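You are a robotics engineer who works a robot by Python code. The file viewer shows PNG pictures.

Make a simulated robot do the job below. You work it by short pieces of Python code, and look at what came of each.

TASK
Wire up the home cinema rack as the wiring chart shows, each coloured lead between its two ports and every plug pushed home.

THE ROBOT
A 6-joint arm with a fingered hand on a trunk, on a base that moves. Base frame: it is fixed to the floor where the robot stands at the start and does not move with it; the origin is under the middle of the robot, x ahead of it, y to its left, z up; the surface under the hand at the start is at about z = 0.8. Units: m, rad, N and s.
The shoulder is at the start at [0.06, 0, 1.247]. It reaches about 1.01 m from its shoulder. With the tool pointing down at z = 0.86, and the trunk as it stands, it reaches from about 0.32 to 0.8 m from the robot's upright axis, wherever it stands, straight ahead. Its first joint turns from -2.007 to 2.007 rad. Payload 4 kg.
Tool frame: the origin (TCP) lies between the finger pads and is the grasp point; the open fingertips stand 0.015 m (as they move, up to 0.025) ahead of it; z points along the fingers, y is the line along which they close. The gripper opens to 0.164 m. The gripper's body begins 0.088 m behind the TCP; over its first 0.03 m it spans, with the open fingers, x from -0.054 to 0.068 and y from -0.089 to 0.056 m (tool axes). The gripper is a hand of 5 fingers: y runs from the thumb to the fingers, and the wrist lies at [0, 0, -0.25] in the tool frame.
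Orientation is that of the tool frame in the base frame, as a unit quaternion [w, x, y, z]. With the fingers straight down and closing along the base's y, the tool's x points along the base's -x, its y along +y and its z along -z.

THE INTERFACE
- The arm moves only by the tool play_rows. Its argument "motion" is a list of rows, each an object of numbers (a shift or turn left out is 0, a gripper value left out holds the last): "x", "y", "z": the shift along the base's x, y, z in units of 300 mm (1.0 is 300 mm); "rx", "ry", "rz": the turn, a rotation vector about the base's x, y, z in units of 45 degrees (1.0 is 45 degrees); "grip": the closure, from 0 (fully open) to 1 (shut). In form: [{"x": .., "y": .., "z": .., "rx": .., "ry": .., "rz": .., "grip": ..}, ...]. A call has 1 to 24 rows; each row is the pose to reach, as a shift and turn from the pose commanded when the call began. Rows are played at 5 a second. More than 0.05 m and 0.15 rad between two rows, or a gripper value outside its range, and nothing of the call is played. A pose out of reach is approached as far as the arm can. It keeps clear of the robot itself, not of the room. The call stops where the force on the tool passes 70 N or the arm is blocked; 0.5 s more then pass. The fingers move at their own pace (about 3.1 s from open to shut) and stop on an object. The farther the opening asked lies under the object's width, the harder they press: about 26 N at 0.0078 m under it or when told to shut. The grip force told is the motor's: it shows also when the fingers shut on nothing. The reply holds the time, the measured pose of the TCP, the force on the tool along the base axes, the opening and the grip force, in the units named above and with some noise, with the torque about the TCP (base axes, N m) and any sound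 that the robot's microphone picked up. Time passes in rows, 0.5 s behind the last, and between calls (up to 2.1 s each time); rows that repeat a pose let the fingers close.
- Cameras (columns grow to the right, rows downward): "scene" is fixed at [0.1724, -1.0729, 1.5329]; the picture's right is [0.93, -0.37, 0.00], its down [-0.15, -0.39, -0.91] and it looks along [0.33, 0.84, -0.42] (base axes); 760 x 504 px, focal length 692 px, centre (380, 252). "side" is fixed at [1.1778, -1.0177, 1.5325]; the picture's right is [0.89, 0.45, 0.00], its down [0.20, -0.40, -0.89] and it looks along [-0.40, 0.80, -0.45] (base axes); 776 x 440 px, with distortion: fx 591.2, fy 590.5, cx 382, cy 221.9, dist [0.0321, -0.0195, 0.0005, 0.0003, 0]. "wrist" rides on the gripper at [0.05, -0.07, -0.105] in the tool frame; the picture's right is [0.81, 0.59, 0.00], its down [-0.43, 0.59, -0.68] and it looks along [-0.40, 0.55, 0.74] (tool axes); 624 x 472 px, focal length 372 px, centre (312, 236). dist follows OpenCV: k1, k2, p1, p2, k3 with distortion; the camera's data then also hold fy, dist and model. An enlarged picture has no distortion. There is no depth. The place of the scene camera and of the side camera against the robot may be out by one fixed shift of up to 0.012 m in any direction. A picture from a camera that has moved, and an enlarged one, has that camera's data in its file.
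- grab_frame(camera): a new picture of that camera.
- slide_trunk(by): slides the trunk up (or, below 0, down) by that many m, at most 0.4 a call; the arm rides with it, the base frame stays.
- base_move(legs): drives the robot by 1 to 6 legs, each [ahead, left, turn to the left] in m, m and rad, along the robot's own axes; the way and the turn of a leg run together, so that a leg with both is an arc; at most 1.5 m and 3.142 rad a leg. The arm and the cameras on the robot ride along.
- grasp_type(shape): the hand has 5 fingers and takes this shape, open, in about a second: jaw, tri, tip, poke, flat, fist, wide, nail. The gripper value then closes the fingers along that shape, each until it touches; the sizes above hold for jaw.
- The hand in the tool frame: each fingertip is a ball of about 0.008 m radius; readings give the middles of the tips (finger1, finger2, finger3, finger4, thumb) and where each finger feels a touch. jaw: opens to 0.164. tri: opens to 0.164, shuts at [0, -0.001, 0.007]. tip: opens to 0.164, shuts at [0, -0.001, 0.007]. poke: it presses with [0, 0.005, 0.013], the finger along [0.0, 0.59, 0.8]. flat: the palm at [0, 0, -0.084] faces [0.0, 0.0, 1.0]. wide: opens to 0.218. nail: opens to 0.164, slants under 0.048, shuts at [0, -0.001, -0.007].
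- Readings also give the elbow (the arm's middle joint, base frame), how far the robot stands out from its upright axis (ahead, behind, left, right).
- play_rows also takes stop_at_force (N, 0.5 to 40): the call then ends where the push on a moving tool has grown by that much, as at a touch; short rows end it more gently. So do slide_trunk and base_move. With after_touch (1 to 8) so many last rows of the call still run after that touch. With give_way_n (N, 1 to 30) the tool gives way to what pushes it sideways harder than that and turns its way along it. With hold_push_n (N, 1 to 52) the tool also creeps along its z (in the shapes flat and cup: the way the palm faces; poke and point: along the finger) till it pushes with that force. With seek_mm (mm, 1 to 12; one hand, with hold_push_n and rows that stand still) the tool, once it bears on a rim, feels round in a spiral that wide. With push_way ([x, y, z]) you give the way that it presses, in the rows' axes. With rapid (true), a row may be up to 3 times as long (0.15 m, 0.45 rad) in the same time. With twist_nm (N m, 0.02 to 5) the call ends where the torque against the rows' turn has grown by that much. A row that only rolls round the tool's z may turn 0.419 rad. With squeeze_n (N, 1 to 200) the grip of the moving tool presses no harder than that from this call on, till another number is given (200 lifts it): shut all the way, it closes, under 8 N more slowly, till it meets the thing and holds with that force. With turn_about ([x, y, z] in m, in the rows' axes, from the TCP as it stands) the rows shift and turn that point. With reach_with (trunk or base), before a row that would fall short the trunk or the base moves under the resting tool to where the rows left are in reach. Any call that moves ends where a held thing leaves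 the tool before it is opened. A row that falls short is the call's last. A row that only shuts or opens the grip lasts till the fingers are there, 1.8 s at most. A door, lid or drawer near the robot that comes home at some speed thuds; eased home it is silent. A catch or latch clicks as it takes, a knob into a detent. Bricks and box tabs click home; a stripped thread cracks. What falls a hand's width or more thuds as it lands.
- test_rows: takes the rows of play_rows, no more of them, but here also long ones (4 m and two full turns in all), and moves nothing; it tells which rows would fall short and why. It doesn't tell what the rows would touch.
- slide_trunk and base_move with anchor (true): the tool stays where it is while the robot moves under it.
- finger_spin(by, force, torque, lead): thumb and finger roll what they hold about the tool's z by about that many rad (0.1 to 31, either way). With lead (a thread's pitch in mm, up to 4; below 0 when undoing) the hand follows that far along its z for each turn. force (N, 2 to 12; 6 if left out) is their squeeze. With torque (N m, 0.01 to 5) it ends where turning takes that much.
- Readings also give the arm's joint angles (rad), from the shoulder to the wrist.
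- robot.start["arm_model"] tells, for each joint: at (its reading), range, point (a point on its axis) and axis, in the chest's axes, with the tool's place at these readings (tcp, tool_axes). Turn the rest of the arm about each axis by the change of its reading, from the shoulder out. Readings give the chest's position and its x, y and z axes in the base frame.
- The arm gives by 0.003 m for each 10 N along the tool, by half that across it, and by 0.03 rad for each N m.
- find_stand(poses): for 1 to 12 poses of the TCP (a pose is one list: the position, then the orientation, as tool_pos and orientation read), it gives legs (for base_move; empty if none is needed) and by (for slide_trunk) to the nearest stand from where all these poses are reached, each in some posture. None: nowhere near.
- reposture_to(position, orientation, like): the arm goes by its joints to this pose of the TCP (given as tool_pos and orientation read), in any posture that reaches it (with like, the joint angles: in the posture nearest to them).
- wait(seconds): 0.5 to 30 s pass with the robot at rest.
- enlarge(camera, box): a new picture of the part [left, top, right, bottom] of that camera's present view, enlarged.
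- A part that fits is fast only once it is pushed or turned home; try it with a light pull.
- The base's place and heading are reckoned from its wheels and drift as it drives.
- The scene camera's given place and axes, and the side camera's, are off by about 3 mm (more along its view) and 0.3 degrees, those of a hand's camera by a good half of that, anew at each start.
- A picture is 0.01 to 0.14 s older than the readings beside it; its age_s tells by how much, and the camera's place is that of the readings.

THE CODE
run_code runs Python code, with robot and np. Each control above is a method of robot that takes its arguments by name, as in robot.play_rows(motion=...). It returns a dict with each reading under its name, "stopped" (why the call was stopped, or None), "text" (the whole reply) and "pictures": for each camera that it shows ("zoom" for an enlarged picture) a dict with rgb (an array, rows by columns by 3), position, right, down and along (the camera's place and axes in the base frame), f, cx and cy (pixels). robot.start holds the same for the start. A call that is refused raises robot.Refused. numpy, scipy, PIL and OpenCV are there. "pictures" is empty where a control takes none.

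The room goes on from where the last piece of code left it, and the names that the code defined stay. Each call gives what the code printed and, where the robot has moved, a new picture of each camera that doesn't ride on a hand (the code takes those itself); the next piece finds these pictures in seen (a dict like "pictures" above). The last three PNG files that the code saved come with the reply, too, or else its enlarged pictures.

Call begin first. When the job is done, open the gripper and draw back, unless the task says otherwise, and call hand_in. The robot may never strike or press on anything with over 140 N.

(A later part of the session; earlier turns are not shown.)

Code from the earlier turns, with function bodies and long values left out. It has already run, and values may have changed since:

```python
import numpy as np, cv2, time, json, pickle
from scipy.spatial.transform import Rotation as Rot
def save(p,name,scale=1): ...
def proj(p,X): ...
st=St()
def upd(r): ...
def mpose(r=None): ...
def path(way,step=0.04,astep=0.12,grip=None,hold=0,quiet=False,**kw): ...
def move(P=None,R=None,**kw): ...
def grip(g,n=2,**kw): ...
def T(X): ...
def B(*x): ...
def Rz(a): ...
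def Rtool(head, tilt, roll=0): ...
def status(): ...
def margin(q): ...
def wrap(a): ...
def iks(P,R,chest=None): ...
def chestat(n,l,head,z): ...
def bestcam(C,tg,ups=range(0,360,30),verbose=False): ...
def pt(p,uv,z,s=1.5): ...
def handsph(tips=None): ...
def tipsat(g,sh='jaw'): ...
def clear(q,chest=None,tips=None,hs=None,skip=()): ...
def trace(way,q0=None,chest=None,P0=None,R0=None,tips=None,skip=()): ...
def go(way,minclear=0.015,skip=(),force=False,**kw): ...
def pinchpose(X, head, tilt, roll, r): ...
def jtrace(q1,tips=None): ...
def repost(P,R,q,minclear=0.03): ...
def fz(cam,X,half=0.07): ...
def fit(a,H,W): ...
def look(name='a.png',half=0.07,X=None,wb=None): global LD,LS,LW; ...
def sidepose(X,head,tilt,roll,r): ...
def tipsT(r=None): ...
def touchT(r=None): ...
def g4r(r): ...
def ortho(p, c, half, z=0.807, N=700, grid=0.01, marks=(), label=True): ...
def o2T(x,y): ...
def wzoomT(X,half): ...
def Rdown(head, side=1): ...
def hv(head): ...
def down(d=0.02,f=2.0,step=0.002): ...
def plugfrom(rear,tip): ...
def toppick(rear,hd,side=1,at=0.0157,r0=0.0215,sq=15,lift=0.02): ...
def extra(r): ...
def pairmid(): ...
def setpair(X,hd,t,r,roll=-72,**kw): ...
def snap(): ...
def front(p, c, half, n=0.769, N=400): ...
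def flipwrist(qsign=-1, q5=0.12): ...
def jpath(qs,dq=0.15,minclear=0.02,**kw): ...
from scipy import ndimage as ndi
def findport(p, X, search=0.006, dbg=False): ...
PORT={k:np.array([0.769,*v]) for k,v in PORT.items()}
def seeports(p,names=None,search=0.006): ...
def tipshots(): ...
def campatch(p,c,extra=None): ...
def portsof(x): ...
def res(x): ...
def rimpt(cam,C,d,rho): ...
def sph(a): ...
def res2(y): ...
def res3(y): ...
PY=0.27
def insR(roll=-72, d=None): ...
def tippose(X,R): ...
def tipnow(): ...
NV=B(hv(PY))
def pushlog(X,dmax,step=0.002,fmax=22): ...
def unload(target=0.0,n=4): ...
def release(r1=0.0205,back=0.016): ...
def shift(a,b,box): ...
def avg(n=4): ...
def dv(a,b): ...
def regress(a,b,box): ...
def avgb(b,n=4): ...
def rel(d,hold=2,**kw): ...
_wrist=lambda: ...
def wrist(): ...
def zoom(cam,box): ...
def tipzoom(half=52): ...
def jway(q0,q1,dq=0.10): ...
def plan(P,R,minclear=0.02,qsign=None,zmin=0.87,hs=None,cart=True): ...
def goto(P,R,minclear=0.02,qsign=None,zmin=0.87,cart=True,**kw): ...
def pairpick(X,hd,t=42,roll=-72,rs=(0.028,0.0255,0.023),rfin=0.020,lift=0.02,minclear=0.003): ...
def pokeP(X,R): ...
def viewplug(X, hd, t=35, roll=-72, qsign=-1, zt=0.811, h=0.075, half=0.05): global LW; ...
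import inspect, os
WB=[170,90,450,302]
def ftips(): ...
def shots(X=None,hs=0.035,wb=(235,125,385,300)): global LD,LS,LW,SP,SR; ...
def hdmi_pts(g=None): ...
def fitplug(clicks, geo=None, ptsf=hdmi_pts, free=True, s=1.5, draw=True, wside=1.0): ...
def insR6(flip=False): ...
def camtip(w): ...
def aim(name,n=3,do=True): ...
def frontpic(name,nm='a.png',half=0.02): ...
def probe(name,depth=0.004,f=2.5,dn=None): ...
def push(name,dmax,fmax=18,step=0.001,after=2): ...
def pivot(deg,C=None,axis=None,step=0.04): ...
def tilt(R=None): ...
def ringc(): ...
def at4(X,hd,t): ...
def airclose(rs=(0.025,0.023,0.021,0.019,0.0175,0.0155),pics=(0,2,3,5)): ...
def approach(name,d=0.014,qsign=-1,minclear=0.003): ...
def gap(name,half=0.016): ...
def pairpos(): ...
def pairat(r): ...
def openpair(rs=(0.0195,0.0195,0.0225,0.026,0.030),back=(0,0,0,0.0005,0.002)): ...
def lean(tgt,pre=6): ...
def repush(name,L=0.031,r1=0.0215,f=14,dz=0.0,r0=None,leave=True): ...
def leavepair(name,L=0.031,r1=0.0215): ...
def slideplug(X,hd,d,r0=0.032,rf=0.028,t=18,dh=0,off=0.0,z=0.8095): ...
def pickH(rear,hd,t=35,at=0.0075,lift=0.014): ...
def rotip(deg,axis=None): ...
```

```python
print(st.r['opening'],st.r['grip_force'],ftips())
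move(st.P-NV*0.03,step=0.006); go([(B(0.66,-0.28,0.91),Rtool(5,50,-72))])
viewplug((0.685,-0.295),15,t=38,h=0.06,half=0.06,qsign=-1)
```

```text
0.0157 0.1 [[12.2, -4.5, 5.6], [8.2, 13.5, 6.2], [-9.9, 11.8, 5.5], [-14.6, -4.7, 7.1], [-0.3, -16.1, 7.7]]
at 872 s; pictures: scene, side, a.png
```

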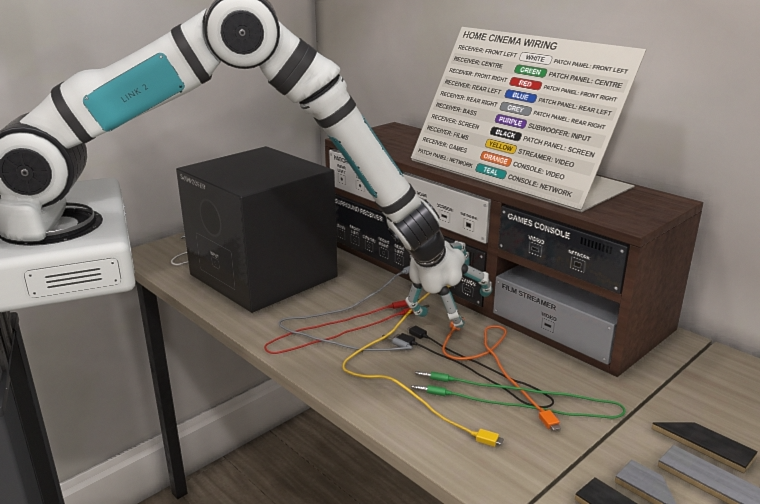

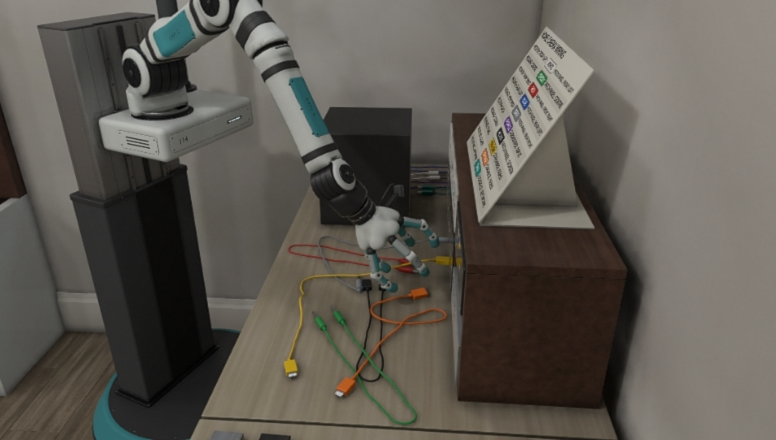

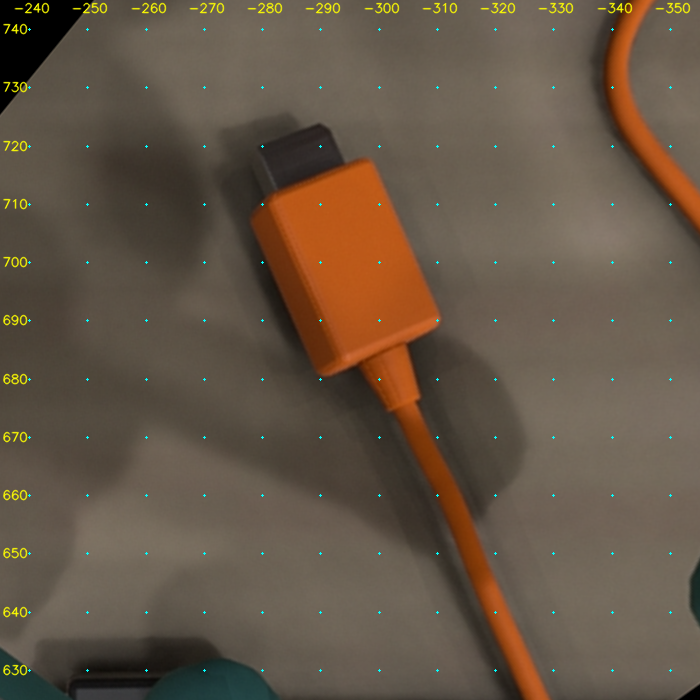

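```python
rear,hd=plugfrom((388,342),(318,176))
pickH(rear,hd,t=38,at=0.0085)
move(st.P+B(-0.012,0.0,0.002),step=0.008,hold=1)
def airclose(sq=(8,13),rs=(0.025,0.023,0.021)):
    ims=[zoom('wrist',WB)['rgb']]
    for r_ in rs:
        r=upd(robot.play_rows(motion=[{'grip':g4r(r_)}]*3)); 
        if not touchT(): print('lost at',r_); break
    ims.append(zoom('wrist',WB)['rgb'])
    if touchT():
        for s in sq:
            r=upd(robot.play_rows(motion=[{'grip':1.0}]*5,squeeze_n=s)); print(s,r['opening'],r['grip_force'],list(touchT()),ftips(),extra(r)); ims.append(zoom('wrist',WB)['rgb'])
        r=upd(robot.wait(seconds=2)); print(r['opening'],r['grip_force'],list(touchT()),ftips())
    while len(ims)<4: ims.append(zoom('wrist',WB)['rgb'])
    save(cv2.resize(np.vstack([np.hstack(ims[:2]),np.hstack(ims[-2:])]),None,fx=0.7,fy=0.7,interpolation=cv2.INTER_AREA),'b.png')
airclose()
```

```text
rear [ 0.6863 -0.3016  0.811 ] head 22.9 len 0.0309
Traceback (most recent call last):
  File "code129", line 2, in <module>
    pickH(rear,hd,t=38,at=0.0085)
    ~~~~~^^^^^^^^^^^^^^^^^^^^^^^^
  File "code124", line 4, in pickH
    pairpick(np.array(rear)+hv(hd)*at,hd,t=t,rs=(0.0335,0.0312),rfin=0.027,lift=lift)
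    ~~~~~~~~^^^^^^^^^^^^^^^^^^^^^^^^^^^^^^^^^^^^^^^^^^^^^^^^^^^^^^^^^^^^^^^^^^^^^^^^^
  File "code69", line 6, in pairpick
    go([(P+[0,0,0.03],R),(P+[0,0,0.009],R)],step=0.02,hold=1,skip=('table',),minclear=minclear)
    ~~^^^^^^^^^^^^^^^^^^^^^^^^^^^^^^^^^^^^^^^^^^^^^^^^^^^^^^^^^^^^^^^^^^^^^^^^^^^^^^^^^^^^^^^^^
Exception: bad path {'q': array([ 0.18,  1.15,  0.  ,  1.36, -1.92, -0.57,  3.01]), 'margin': -0.04, 'maxstep': 0.08, 'err': 0.0, 'clear': {'rack': (0.018, 'knuckle')}}
at 874 s; pictures: scene, side
```

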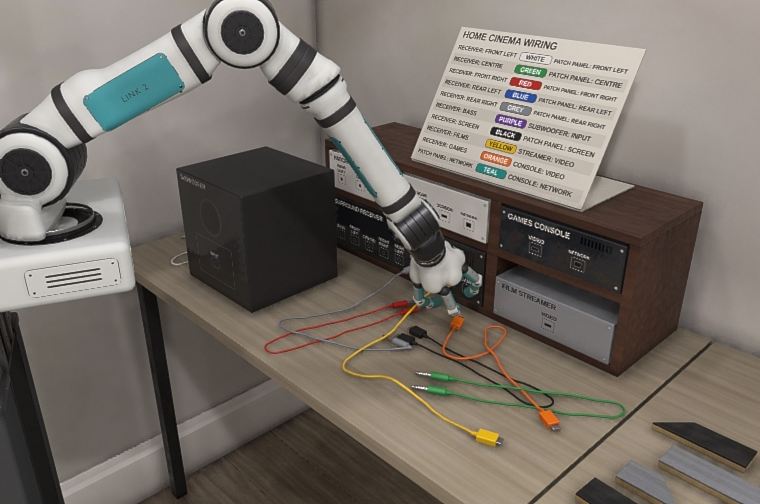

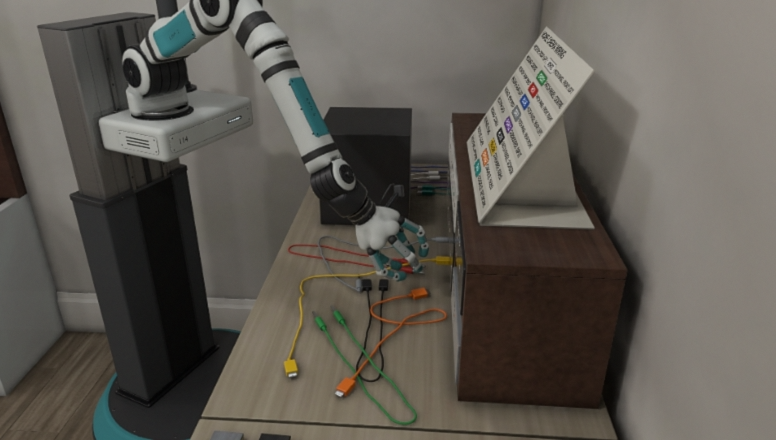

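```python
X=rear+hv(hd)*0.0085
pickH(X,14.5,t=41,at=0.0)
move(st.P+B(-0.012,0.0,0.002),step=0.008,hold=1)
def airclose(sq=(8,13),rs=(0.025,0.023,0.021)):
    ims=[zoom('wrist',WB)['rgb']]
    for r_ in rs:
        r=upd(robot.play_rows(motion=[{'grip':g4r(r_)}]*3)); 
        if not touchT(): print('lost at',r_); break
    ims.append(zoom('wrist',WB)['rgb'])
    if touchT():
        for s in sq:
            r=upd(robot.play_rows(motion=[{'grip':1.0}]*5,squeeze_n=s)); print(s,r['opening'],r['grip_force'],list(touchT()),ftips(),extra(r)); ims.append(zoom('wrist',WB)['rgb'])
        r=upd(robot.wait(seconds=2)); print(r['opening'],r['grip_force'],list(touchT()),ftips())
    while len(ims)<4: ims.append(zoom('wrist',WB)['rgb'])
    save(cv2.resize(np.vstack([np.hstack(ims[:2]),np.hstack(ims[-2:])]),None,fx=0.7,fy=0.7,interpolation=cv2.INTER_AREA),'b.png')
airclose(); os.remove('a.png')
```

```text
down [0.809  0.8102] {3: [0.6976, -0.3159, 0.8007], 4: [0.6882, -0.2781, 0.8008]}
  > ['stopped in row 3: the held thing left the tool; the commanded pose is now the measured one']
0.027 0.0391 0.0 [0.8083 0.8085] {3: [0.7, -0.3099, 0.8071], 4: [0.6958, -0.2881, 0.8071]}
lift {3: [0.7027, -0.3071, 0.8268], 4: [0.6972, -0.2853, 0.8255]}
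8 0.0071 8.8 [3, 4] [[9.7, 0.3, 6.8], [0.4, 7.4, 7.6], [-8.1, 17.1, 6.1], [-19.1, -12.5, 5.8], [-0.6, -5.1, 5.8]] []
13 0.0068 13.3 [2, 3, 4] [[9.7, 0.3, 6.8], [1.2, 8.7, 5.9], [-6.4, 17.0, 5.1], [-16.1, -14.6, 4.7], [0.4, -4.2, 4.8]] []
0.0068 13.2 [2, 3, 4] [[9.7, 0.3, 6.8], [1.2, 8.7, 5.9], [-6.4, 17.0, 5.1], [-16.1, -14.6, 4.7], [0.4, -4.2, 4.8]]
at 895 s; pictures: scene, side, b.png
```

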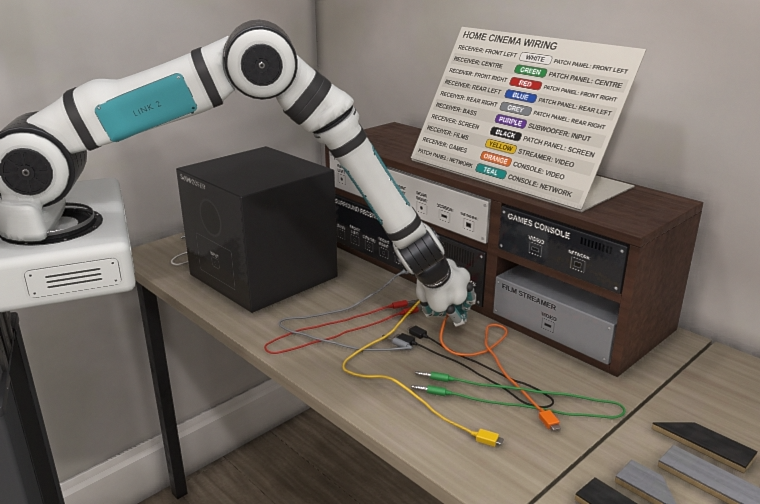

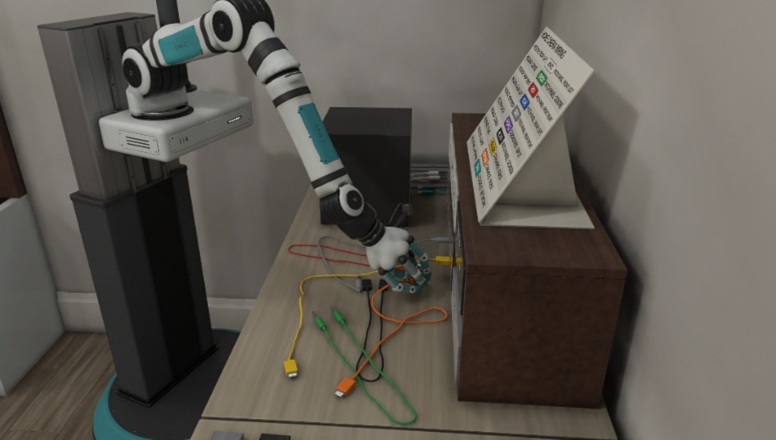

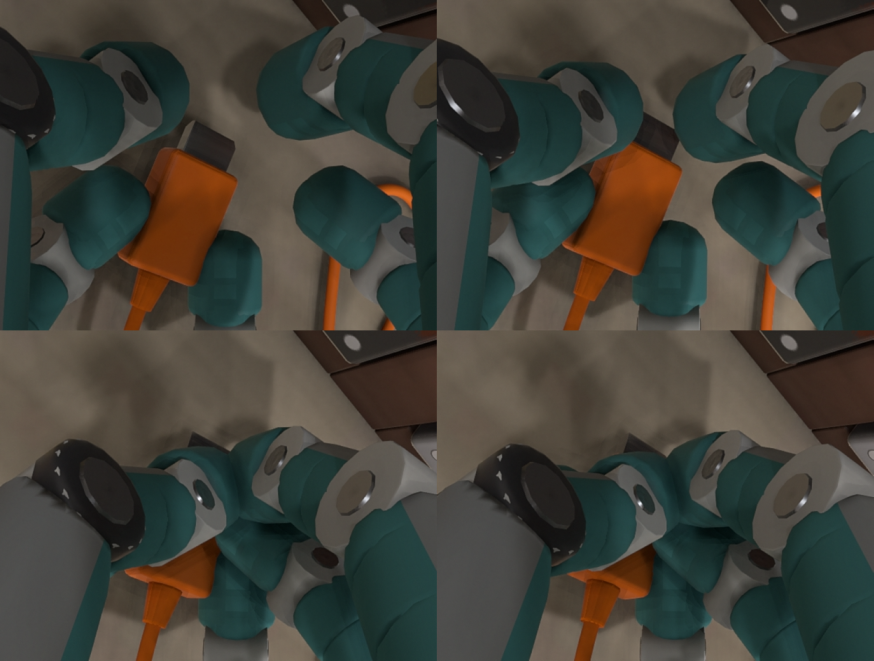

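```python
move(st.P+[0,0,-0.008],step=0.004,stop_at_force=2); print(tipsT()[2:4,2])
C=st.P+st.R@pairpos(); C[2]=0.815
path([(C-st.R@pairat(0.0335),st.R)],step=0.004,grip=g4r(0.0335),hold=4,squeeze_n=200); print(touchT(),tipsT()[2:4,2])
Rc0=np.stack([robot.start['pictures']['wrist'][k] for k in('right','down','along')],1)
_w=_wrist(); _P,_R=mpose(upd(robot.wait(seconds=0.5))); _w=wrist()
CAMRt=_R.T@np.stack([_w['right'],_w['down'],_w['along']],1); CAMPt=_R.T@(_w['position']-_P); print(CAMRt,CAMPt)
def toolof(w):
    R=np.stack([w['right'],w['down'],w['along']],1)@CAMRt.T; return w['position']-R@CAMPt,R
def seatview(z=0.811,half=0.035,N=560):
    # top view in the hand's own frame: up = heading, origin = middle of the low pair
    w=zoom('wrist',[150,70,470,312]); P,R=toolof(w); dz=(st.P+st.R@pairat(0.03))[2]-(P+R@pairat(0.03))[2]
    r_=(st.r['opening']+0.016)/2; C=P+R@pairat(r_); f=R[:,2].copy(); f[2]=0; f/=np.linalg.norm(f); l=np.cross([0,0,1.],f)
    a,b=np.meshgrid(np.linspace(half+0.012,-half+0.012,N),np.linspace(half,-half,N),indexing='ij')
    X=C+a[...,None]*f+b[...,None]*l; X[...,2]=z-dz
    uv=proj(w,X).astype(np.float32); im=cv2.remap(w['rgb'],uv[...,0]-0.5,uv[...,1]-0.5,cv2.INTER_CUBIC)
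    st.sv=(half,N,f,l,im.copy()); k=(N-1)/(2*half)
    for v in range(-20,46,5):
        y=int(round((half+0.012-v/1000)*k)); cv2.putText(im,str(v),(2,y+4),0,0.4,(255,255,0),1,cv2.LINE_AA)
        for u in range(-30,31,5): cv2.circle(im,(int(round((half-u/1000)*k)),y),2 if u==0 or v==0 else 1,(0,255,255),-1)
    return im
save(seatview(),'a.png')
```

```text
[0.8262 0.8269]
{} [0.8153 0.815 ]
[[ 0.8096 -0.4318 -0.3977]
 [ 0.5869  0.5941  0.55  ]
 [-0.0013 -0.6787  0.7344]] [ 0.0519 -0.0711 -0.104 ]
at 898 s; pictures: scene, side, a.png
```

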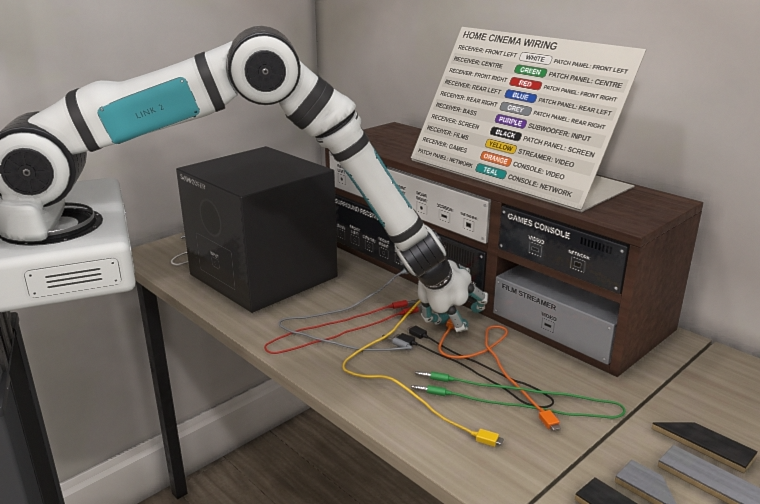

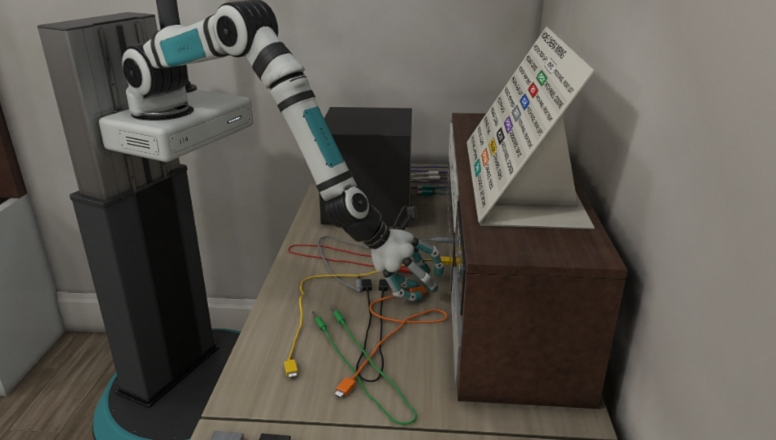

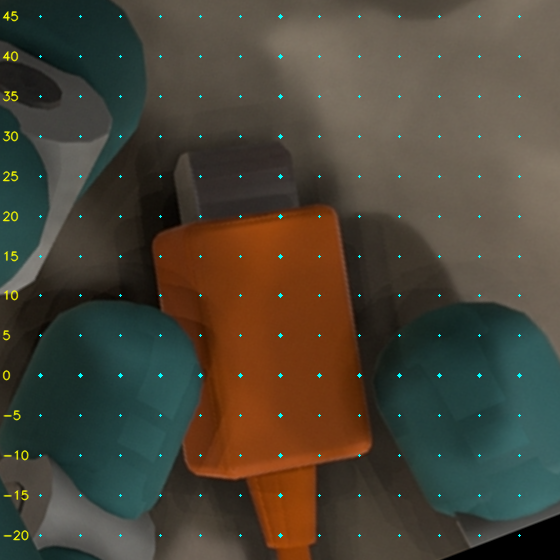

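```python
def cmask(im,col):
    h=cv2.cvtColor(im,cv2.COLOR_RGB2HSV).astype(int); H,S,V=h[...,0]*2,h[...,1],h[...,2]
    rg={'orange':(12,34,170),'yellow':(36,58,190),'green':(100,150,120),'blue':(205,240,120),'purple':(255,300,100)}
    if col=='red': return ((H<10)|(H>345))&(S>150)&(V>30)
    if col=='black': return (V<42)&(S<70)&(im.sum(2)>0)
    a,b,s=rg[col]; return (H>=a)&(H<=b)&(S>s)&(V>25)
def seatfit(col,W=0.020,L=0.031,z=0.811,name='a.png',ko=0.0105):
    im=seatview(z); half,N,f,l,raw=st.sv; k=(N-1)/(2*half)
    m=cmask(raw,col).astype(np.uint8); m=cv2.morphologyEx(m,cv2.MORPH_CLOSE,np.ones((5,5),np.uint8))
    n=int(ko*k)|1; mo=cv2.morphologyEx(m,cv2.MORPH_OPEN,cv2.getStructuringElement(cv2.MORPH_ELLIPSE,(n,n)))
    lab,c=ndi.label(mo)
    if c==0: save(im,name); raise Exception('no plug')
    c0=np.array([(half+0.012-0.008)*k,half*k]); i=1+np.argmin([np.linalg.norm(np.array(x)-c0) for x in ndi.center_of_mass(mo,lab,range(1,c+1))])
    mm=(cv2.dilate((lab==i).astype(np.uint8),np.ones((13,13),np.uint8))&m)>0
    y,x=np.nonzero(mm); a=half+0.012-y/k; b=half-x/k; best=None
    for th in np.radians(np.arange(-35,35.1,0.5)):
        u=a*np.cos(th)+b*np.sin(th); v=-a*np.sin(th)+b*np.cos(th); um=np.median(u); sel=np.abs(u-um)<L*0.4
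        vr=np.percentile(v[sel],0.2); sc=np.sum(v[sel]<vr+0.001)
        if best is None or sc>best[0]: best=(sc,th,u,v,vr)
    _,th,u,v,vr=best; s=(v>vr+0.0015)&(v<vr+0.0045); ur=np.percentile(u[s],0.5); uf=np.percentile(u[s],99.5)
    uc=(ur+uf)/2-L/2; vc=vr+W/2; ra,rb=uc*np.cos(th)-vc*np.sin(th),uc*np.sin(th)+vc*np.cos(th)
    pts=[(ra+du*np.cos(th)-dv*np.sin(th),rb+du*np.sin(th)+dv*np.cos(th)) for du,dv in((0,W/2),(L,W/2),(L,-W/2),(0,-W/2))]
    cv2.polylines(im,[np.array([[(half-q)*k,(half+0.012-p)*k] for p,q in pts]).round().astype(np.int32)],True,(255,0,255),1); st.seatim=im
    print('seat rear',round(ra*1000,1),round(rb*1000,1),'ang',round(np.degrees(th),1),'len',round((uf-ur)*1000,1))
    return ra,rb,np.degrees(th),uf-ur
def seatmove(ra,rb,ang,at,turn=True,r_=None):
    half,N,f,l,_=st.sv; r_=r_ or (st.r['opening']+0.016)/2; th=np.radians(ang)
    C=st.P+st.R@pairat(r_); C2=C+f*(ra+at*np.cos(th))+l*(rb+at*np.sin(th))
    for fr in (1,0.6,0.3,0):
        R=Rz(th*fr*turn)@st.R; P=C2-R@pairat(r_)
        if trace([(P,R)],skip=('table',))['margin']>0.03: break
    path([(P,R)],step=0.003,astep=0.05,hold=2,quiet=True)
def pinchdown(rs=(0.0312,),rfin=0.027,lift=0.016):
    st.pair=(2,3); r=down(0.016,2.0,0.002); z=tipsT()[2:4,2]; print('down',z,touchT())
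    if z.max()>0.8125: move(st.P+[0,0,0.02]); raise Exception('tips high')
    for rr in rs: grip(g4r(rr),2); down(0.003,2.0,0.001)
    upd(robot.play_rows(motion=[{'grip':g4r(rfin)}]*3))
    if lift:
        r=move(st.P+[0,0,lift],step=0.004,hold=2,quiet=True); tt=touchT(); print('lift',tt)
        if not all(i+1 in tt for i in st.pair): raise Exception('not held')
ra,rb,ang,ln=seatfit('orange'); seatmove(ra,rb,ang,0.0065); s=seatfit('orange'); save(st.seatim,'a.png')
if abs(s[0]+0.0065)<0.0012 and abs(s[3]-0.031)<0.002:
    pinchdown(); move(st.P+B(-0.012,0,0),step=0.006); airclose()
```

```text
seat rear -10.9 -1.9 ang 9.5 len 31.4
seat rear -6.2 -0.1 ang 0.0 len 31.8
down [0.8092 0.8097] {3: [0.693, -0.3127, 0.7988], 4: [0.6768, -0.2775, 0.8]}
lift {3: [0.6968, -0.3025, 0.8263], 4: [0.688, -0.2828, 0.8246]}
8 0.0067 7.3 [3, 4] [[9.9, 0.2, 8.2], [3.0, 8.5, 6.6], [-7.7, 18.0, 6.3], [-18.5, -12.6, 7.4], [0.0, -4.9, 5.6]] []
13 0.0071 13.0 [3, 4] [[8.9, 1.5, 7.1], [1.3, 8.9, 5.6], [-6.6, 16.6, 3.9], [-14.1, -14.1, 4.6], [0.3, -2.7, 3.5]] []
0.0071 13.5 [3, 4] [[9.2, 2.2, 6.7], [0.4, 9.3, 5.2], [-6.5, 17.4, 3.6], [-13.2, -14.5, 3.8], [0.3, -2.7, 3.5]]
at 918 s; pictures: scene, side, a.png, b.png
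```

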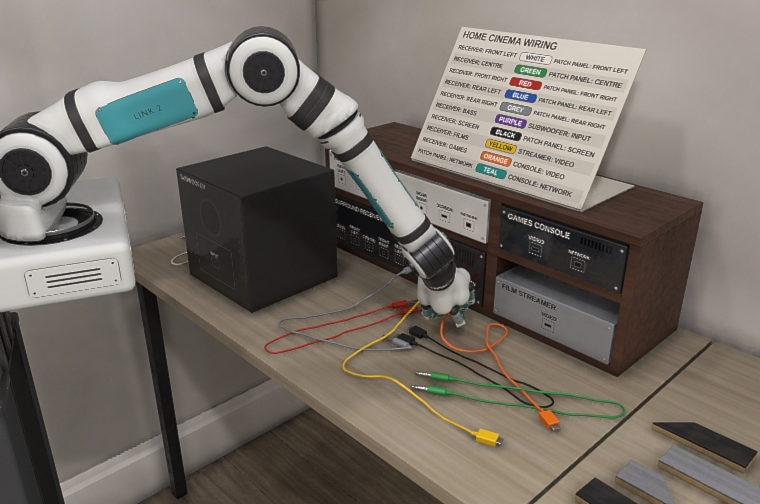

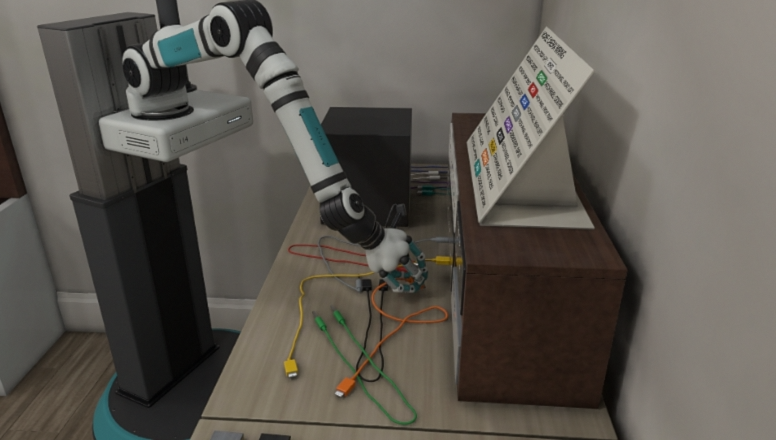

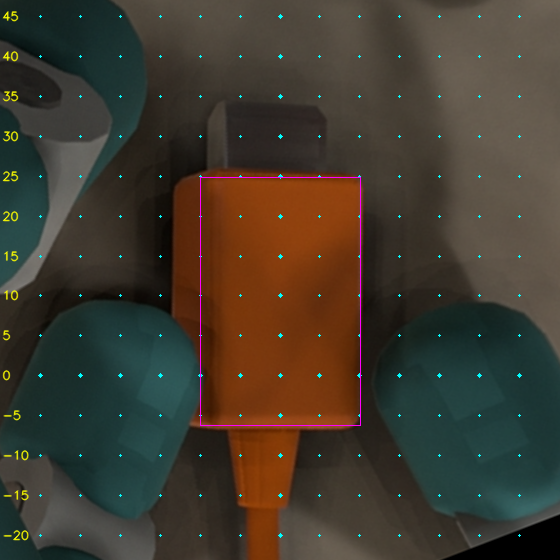

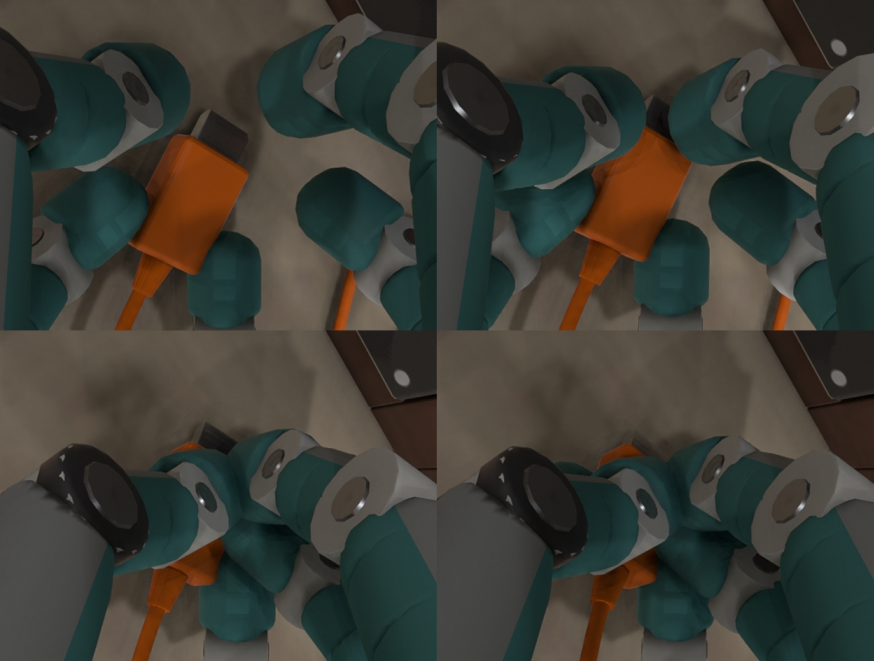

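```python
go([(st.P+[0,0,0.03],st.R),(B(0.67,-0.275,0.88),Rtool(0,62,-72))],step=0.012,astep=0.07,hold=3); print(touchT(),st.r['grip_force'],ftips())
shots(X=st.P+st.R@np.array([0,0,0.02]),wb=(240,120,390,290))
```

```text
{3: [0.6692, -0.281, 0.8685], 4: [0.6725, -0.2611, 0.8691]} 13.2 [[9.2, 2.2, 6.7], [0.4, 9.3, 5.2], [-6.5, 17.4, 3.6], [-13.2, -14.5, 3.8], [0.3, -2.7, 3.5]]
at 920 s; pictures: scene, side, a.png, b.png, c.png
```

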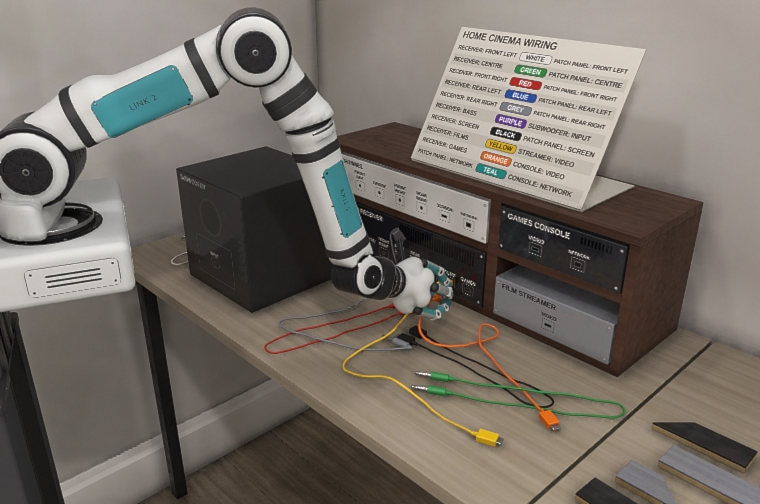

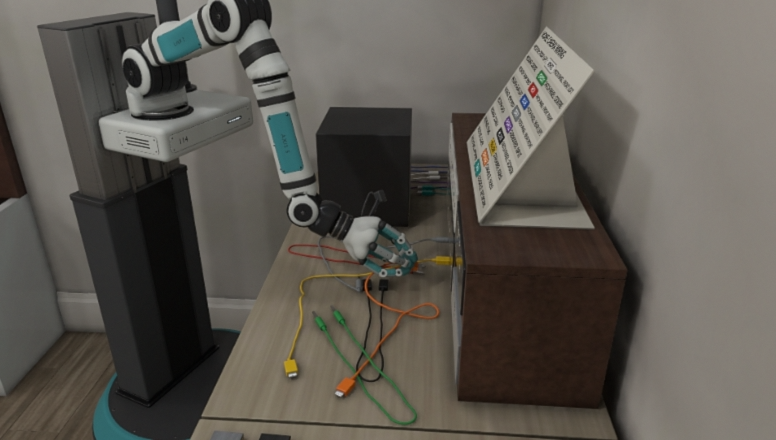

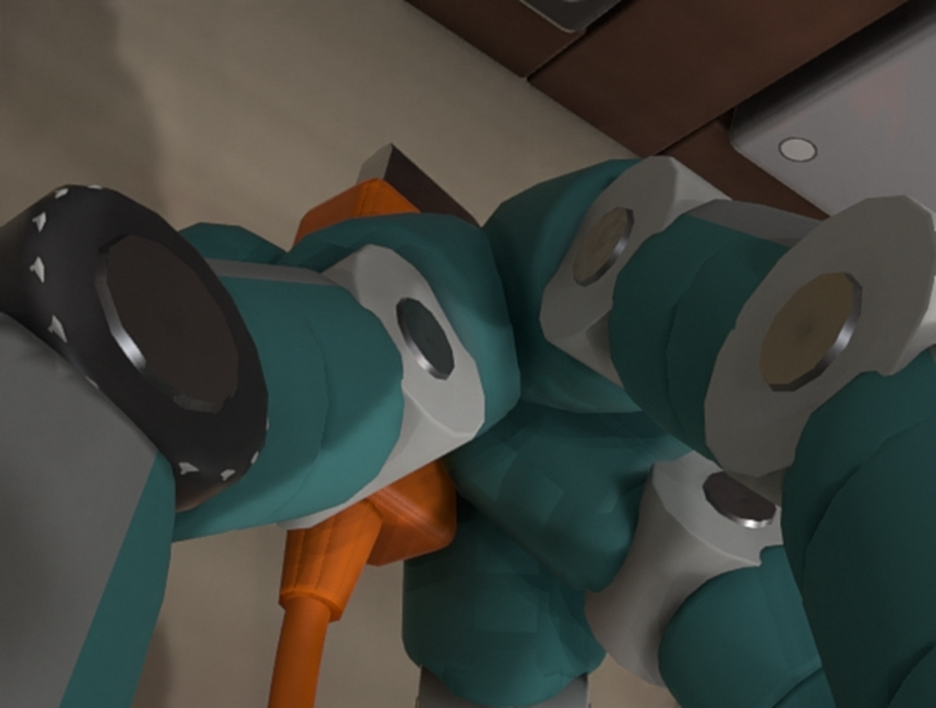

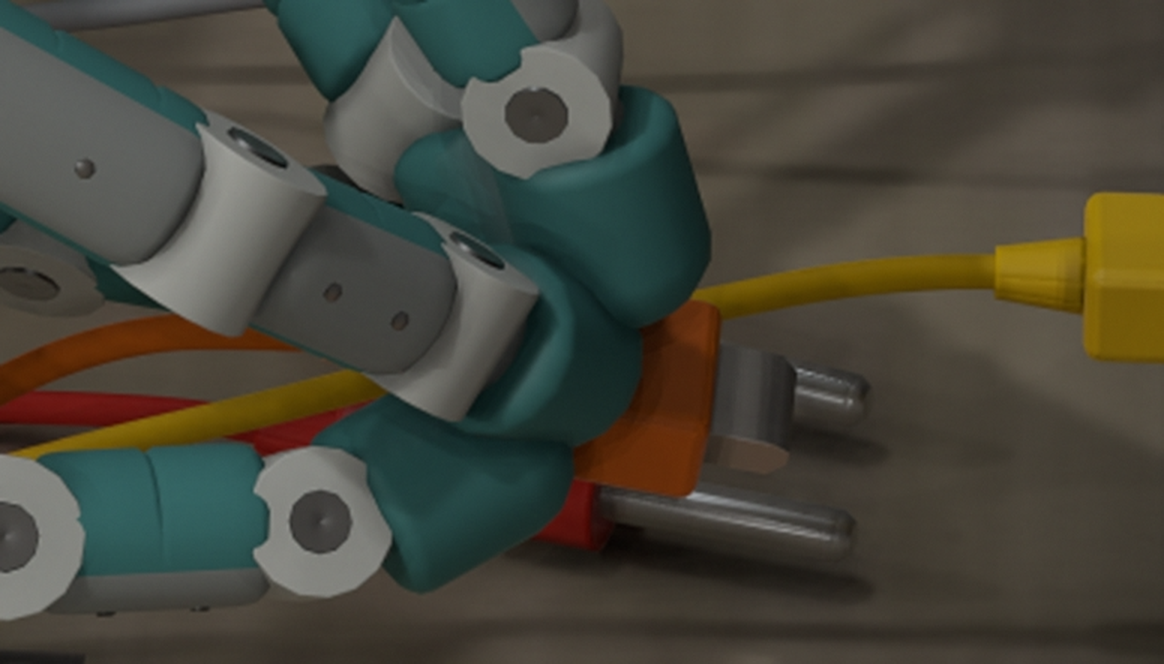

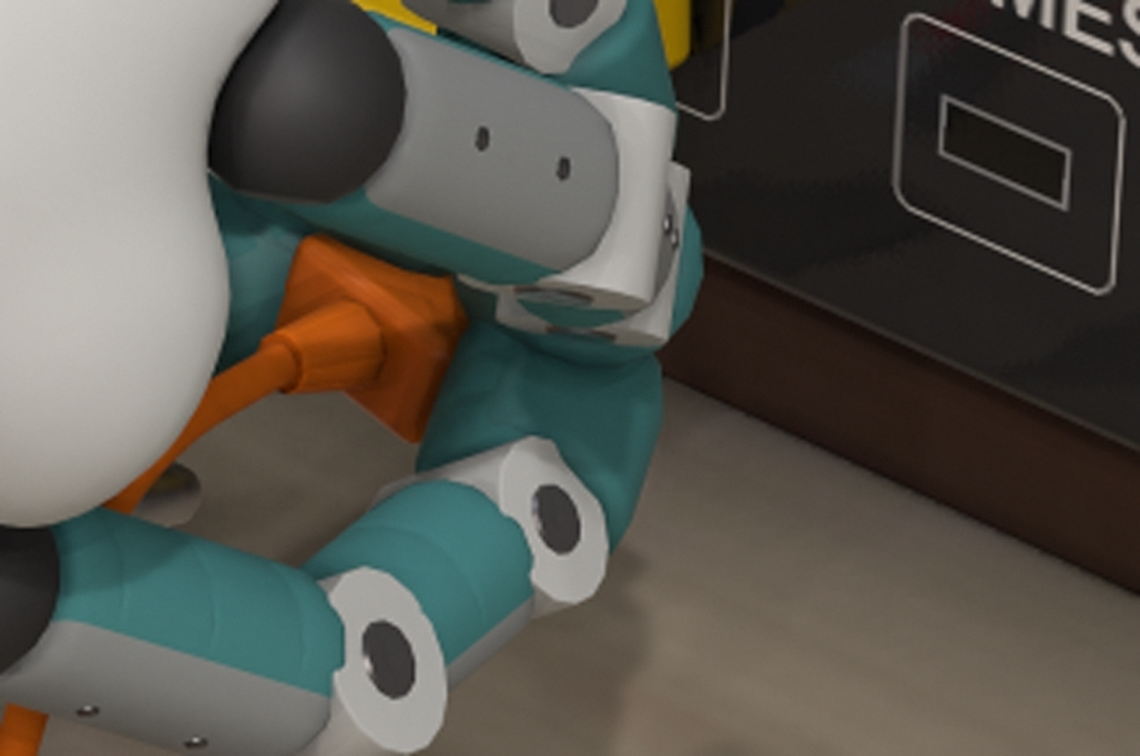

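```python
x=fitplug({'w':{'tTL':(391,143),'tTL-tTR':(476,224),'tBL':(364,160),'fTL':(380,181),'fBL':(303,215),'rTR':(452,541),'rBR':(380,564),'e':(308,604)},
 'd':{'tTL':(797,360),'tTR':(789,447),'tBR':(784,478),'bTL':(717,345),'bTR':(709,434),'bBR':(705,463),'fTL':(718,305),'fBR':(690,493),'fBR-rBR':(575,479)},
 's':{'e':(281,365),'rTL':(312,236),'rBR':(415,441)}},free=False)
st.f0=np.array(st.r['fingertips'])
R=insR6(); P,_=tippose(PORT['rGAMES']+hv(PY)*0.009,R); print(tilt(R),trace([(P-NV*0.03,R),(P,R)]))
print(np.array([T(P+R@np.array(c))-PORT['rGAMES'] for c,r_,n in handsph() if n in('tip',)]))
```

```text
tip T [ 0.7038 -0.2706  0.8583] tool [-0.0045 -0.0032  0.0401] ypr [ 0.2 10.  13.9] sd [0.5  0.17 0.69] [0.9 0.7 0.5]
geo [13.7  4.4  9.  20.  11.  31.  11. ] camshift [-0.2 -0.8 -0.4 -1.6] res 2.3 0.82
72.58011169545888 {'q': array([ 0.08,  1.22,  0.  ,  1.62, -0.44, -1.  ,  1.76]), 'margin': 0.35, 'maxstep': 0.08, 'err': 0.0, 'clear': {'table': (0.018, 'knuckle'), 'rack': (0.009, 'tip')}}
[[-0.0192 -0.0041  0.0227]
 [-0.0239 -0.0103  0.0144]
 [-0.0282 -0.0177  0.0078]
 [-0.027   0.0146  0.0032]
 [-0.0244  0.0018  0.0155]]
at 920 s; pictures: a.png
```

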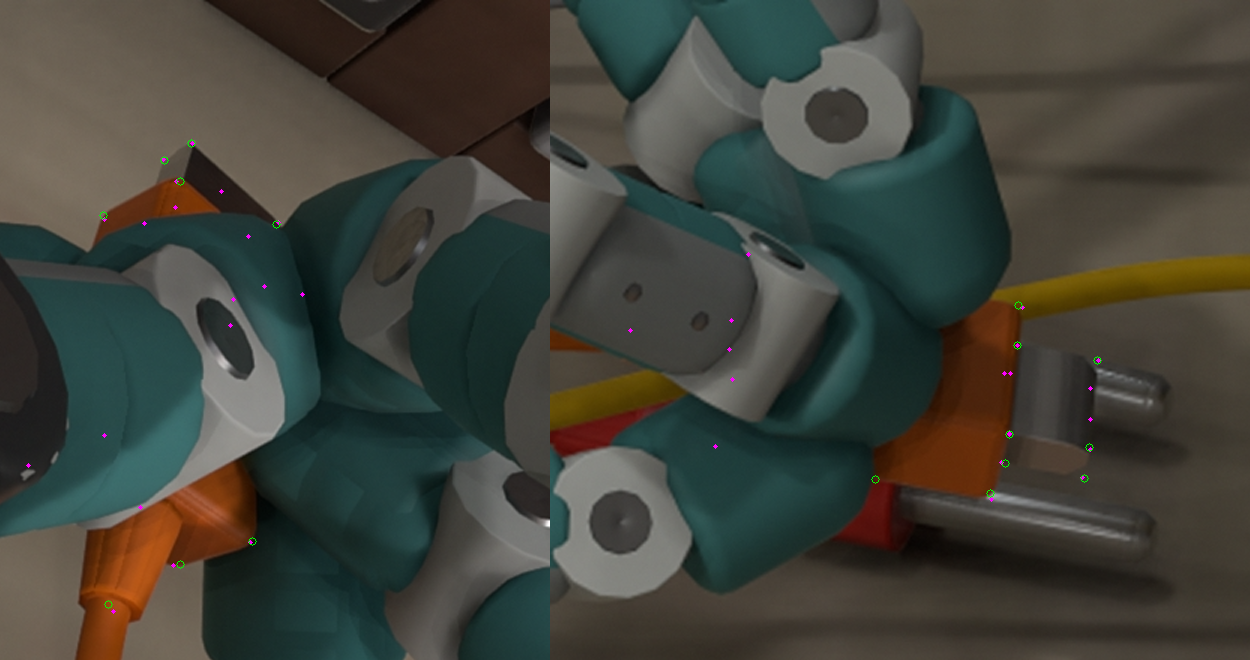

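```python
def fdev(): return float(np.abs(np.array(st.r['fingertips'])-st.f0).max())
def push(name,dmax,fmax=18,step=0.001,after=1,fd=0.004):
    X=PORT[name]; heard=None; o=[]
    for i in range(70):
        r=move(st.P+NV*step,hold=2,quiet=True); F=T(r['mean force']); e=tipnow()-X; ex=extra(r)
        o.append('%.1f/%.1f %s%s'%((T(st.P+st.R@st.tip)-X)[0]*1000,e[0]*1000,F.round(1).tolist(),ex if ex else ''))
        if any('snap' in s or 'click' in s for s in ex) and heard is None: heard=i
        if heard is not None and i>=heard+after: break
        if -F[0]>fmax or e[0]>dmax or fdev()>fd or np.hypot(F[1],F[2])>7: o.append('fdev %.1f'%(fdev()*1000)); break
    print(' | '.join(o)); return heard is not None
approach('rGAMES'); aim('rGAMES',n=1); probe('rGAMES'); print(fdev()); frontpic('rGAMES')
```

```text
tilt 72.6 tip [-12.1   1.1  -0.2]
aim dn,dl,dz [[14.0, -0.6, 0.4]] score 0.49 size [27.94 21.93]
-3.0 [-0.1 -0.2 -0. ] [] | -2.0 [-0.   0.  -0.6] [] | -1.0 [ 0.4 -0.4 -0.3] [] | -0.0 [-1.  -0.5 -0.1] [] | 1.0 [-1.2  0.   0.3] [] | 2.0 [-2.4 -0.1  0.5] [] | 3.0 [-2.5 -0.3  0.1] [] | 4.0 [-4.4 -0.2  0.7] [] | blocked
0.001299999999999999
at 930 s; pictures: scene, side, a.png
```

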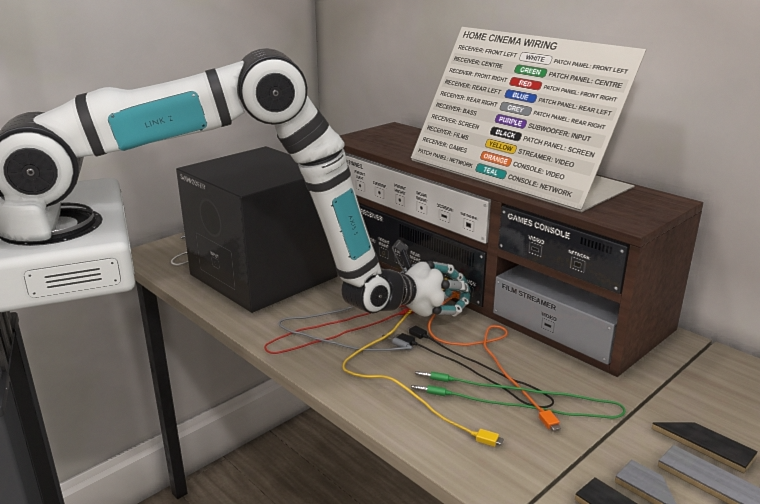

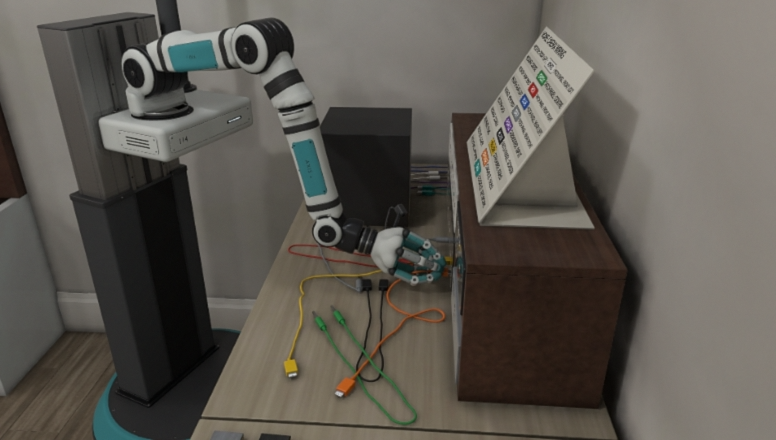

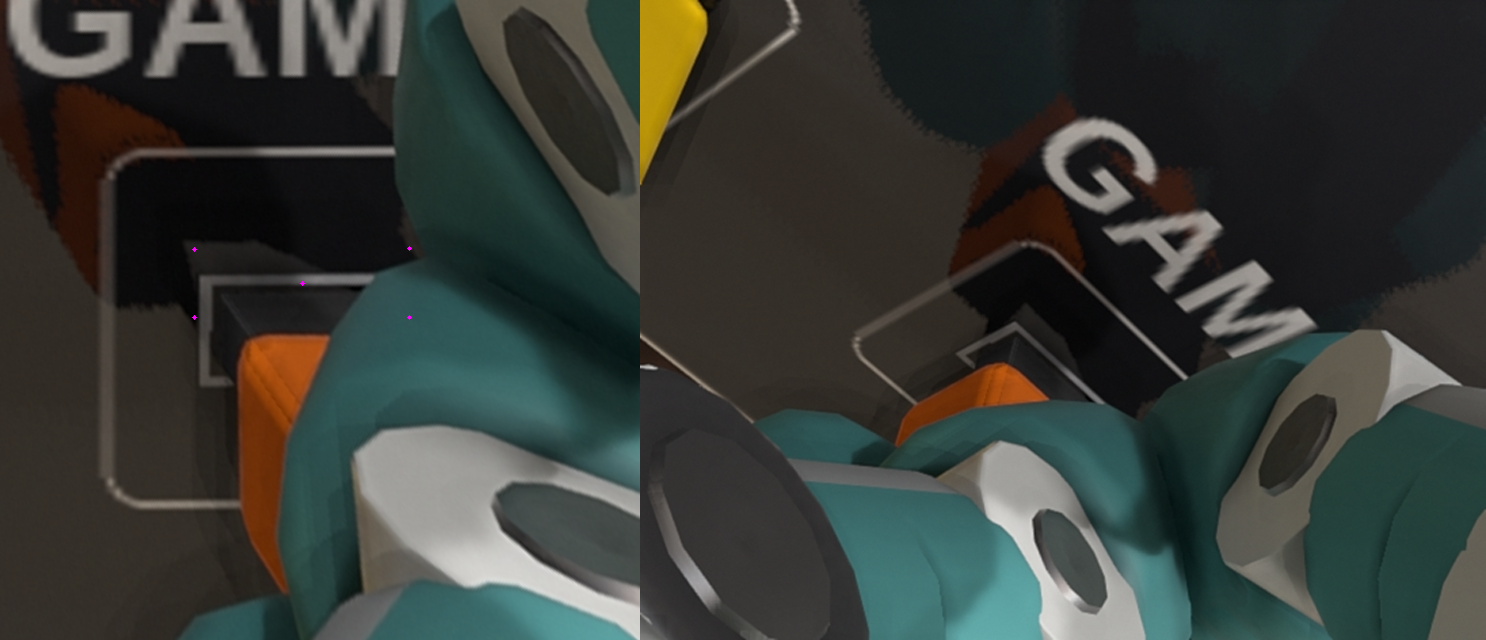

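```python
ok=push('rGAMES',0.013,fmax=17,after=2)
if ok:
    G=[gap('rGAMES')]; print(unload(-1.5)); G.append(gap('rGAMES')); openpair(rs=(0.0165,0.0195,0.0225,0.026,0.030)); G.append(gap('rGAMES'))
    save(np.hstack([g[60:400,200:620] for g in G]),'b.png')
look('a.png',0.05,wb=[200,110,430,284])
```

```text
5.0/5.2 [-5.8, -0.6, 0.6] | 6.0/5.2 [-6.2, -0.1, 0.9] | 7.0/6.2 [-6.6, -0.1, 1.0] | 8.0/6.5 [-8.2, -0.5, 1.6] | 9.0/6.8 [-9.3, -0.7, 1.7] | 10.0/8.0 [-9.7, -0.6, 2.3] | 11.0/7.6 [-11.3, -0.3, 2.2] | 12.0/7.9 [-12.0, -0.2, 2.9] | 13.0/10.6 [-8.9, -0.6, 2.1]['heard: snap'] | 14.0/11.8 [-9.4, -0.6, 2.0] | 15.0/11.8 [-10.9, -1.1, 2.7]
[-1.3693  0.8552 -0.59  ]
open 0.0467 [-0.2  1.2  2.8] {3: [0.7391, -0.2751, 0.8483], 4: [0.7392, -0.2534, 0.8439]} []
at 944 s; pictures: scene, side, b.png, a.png
```

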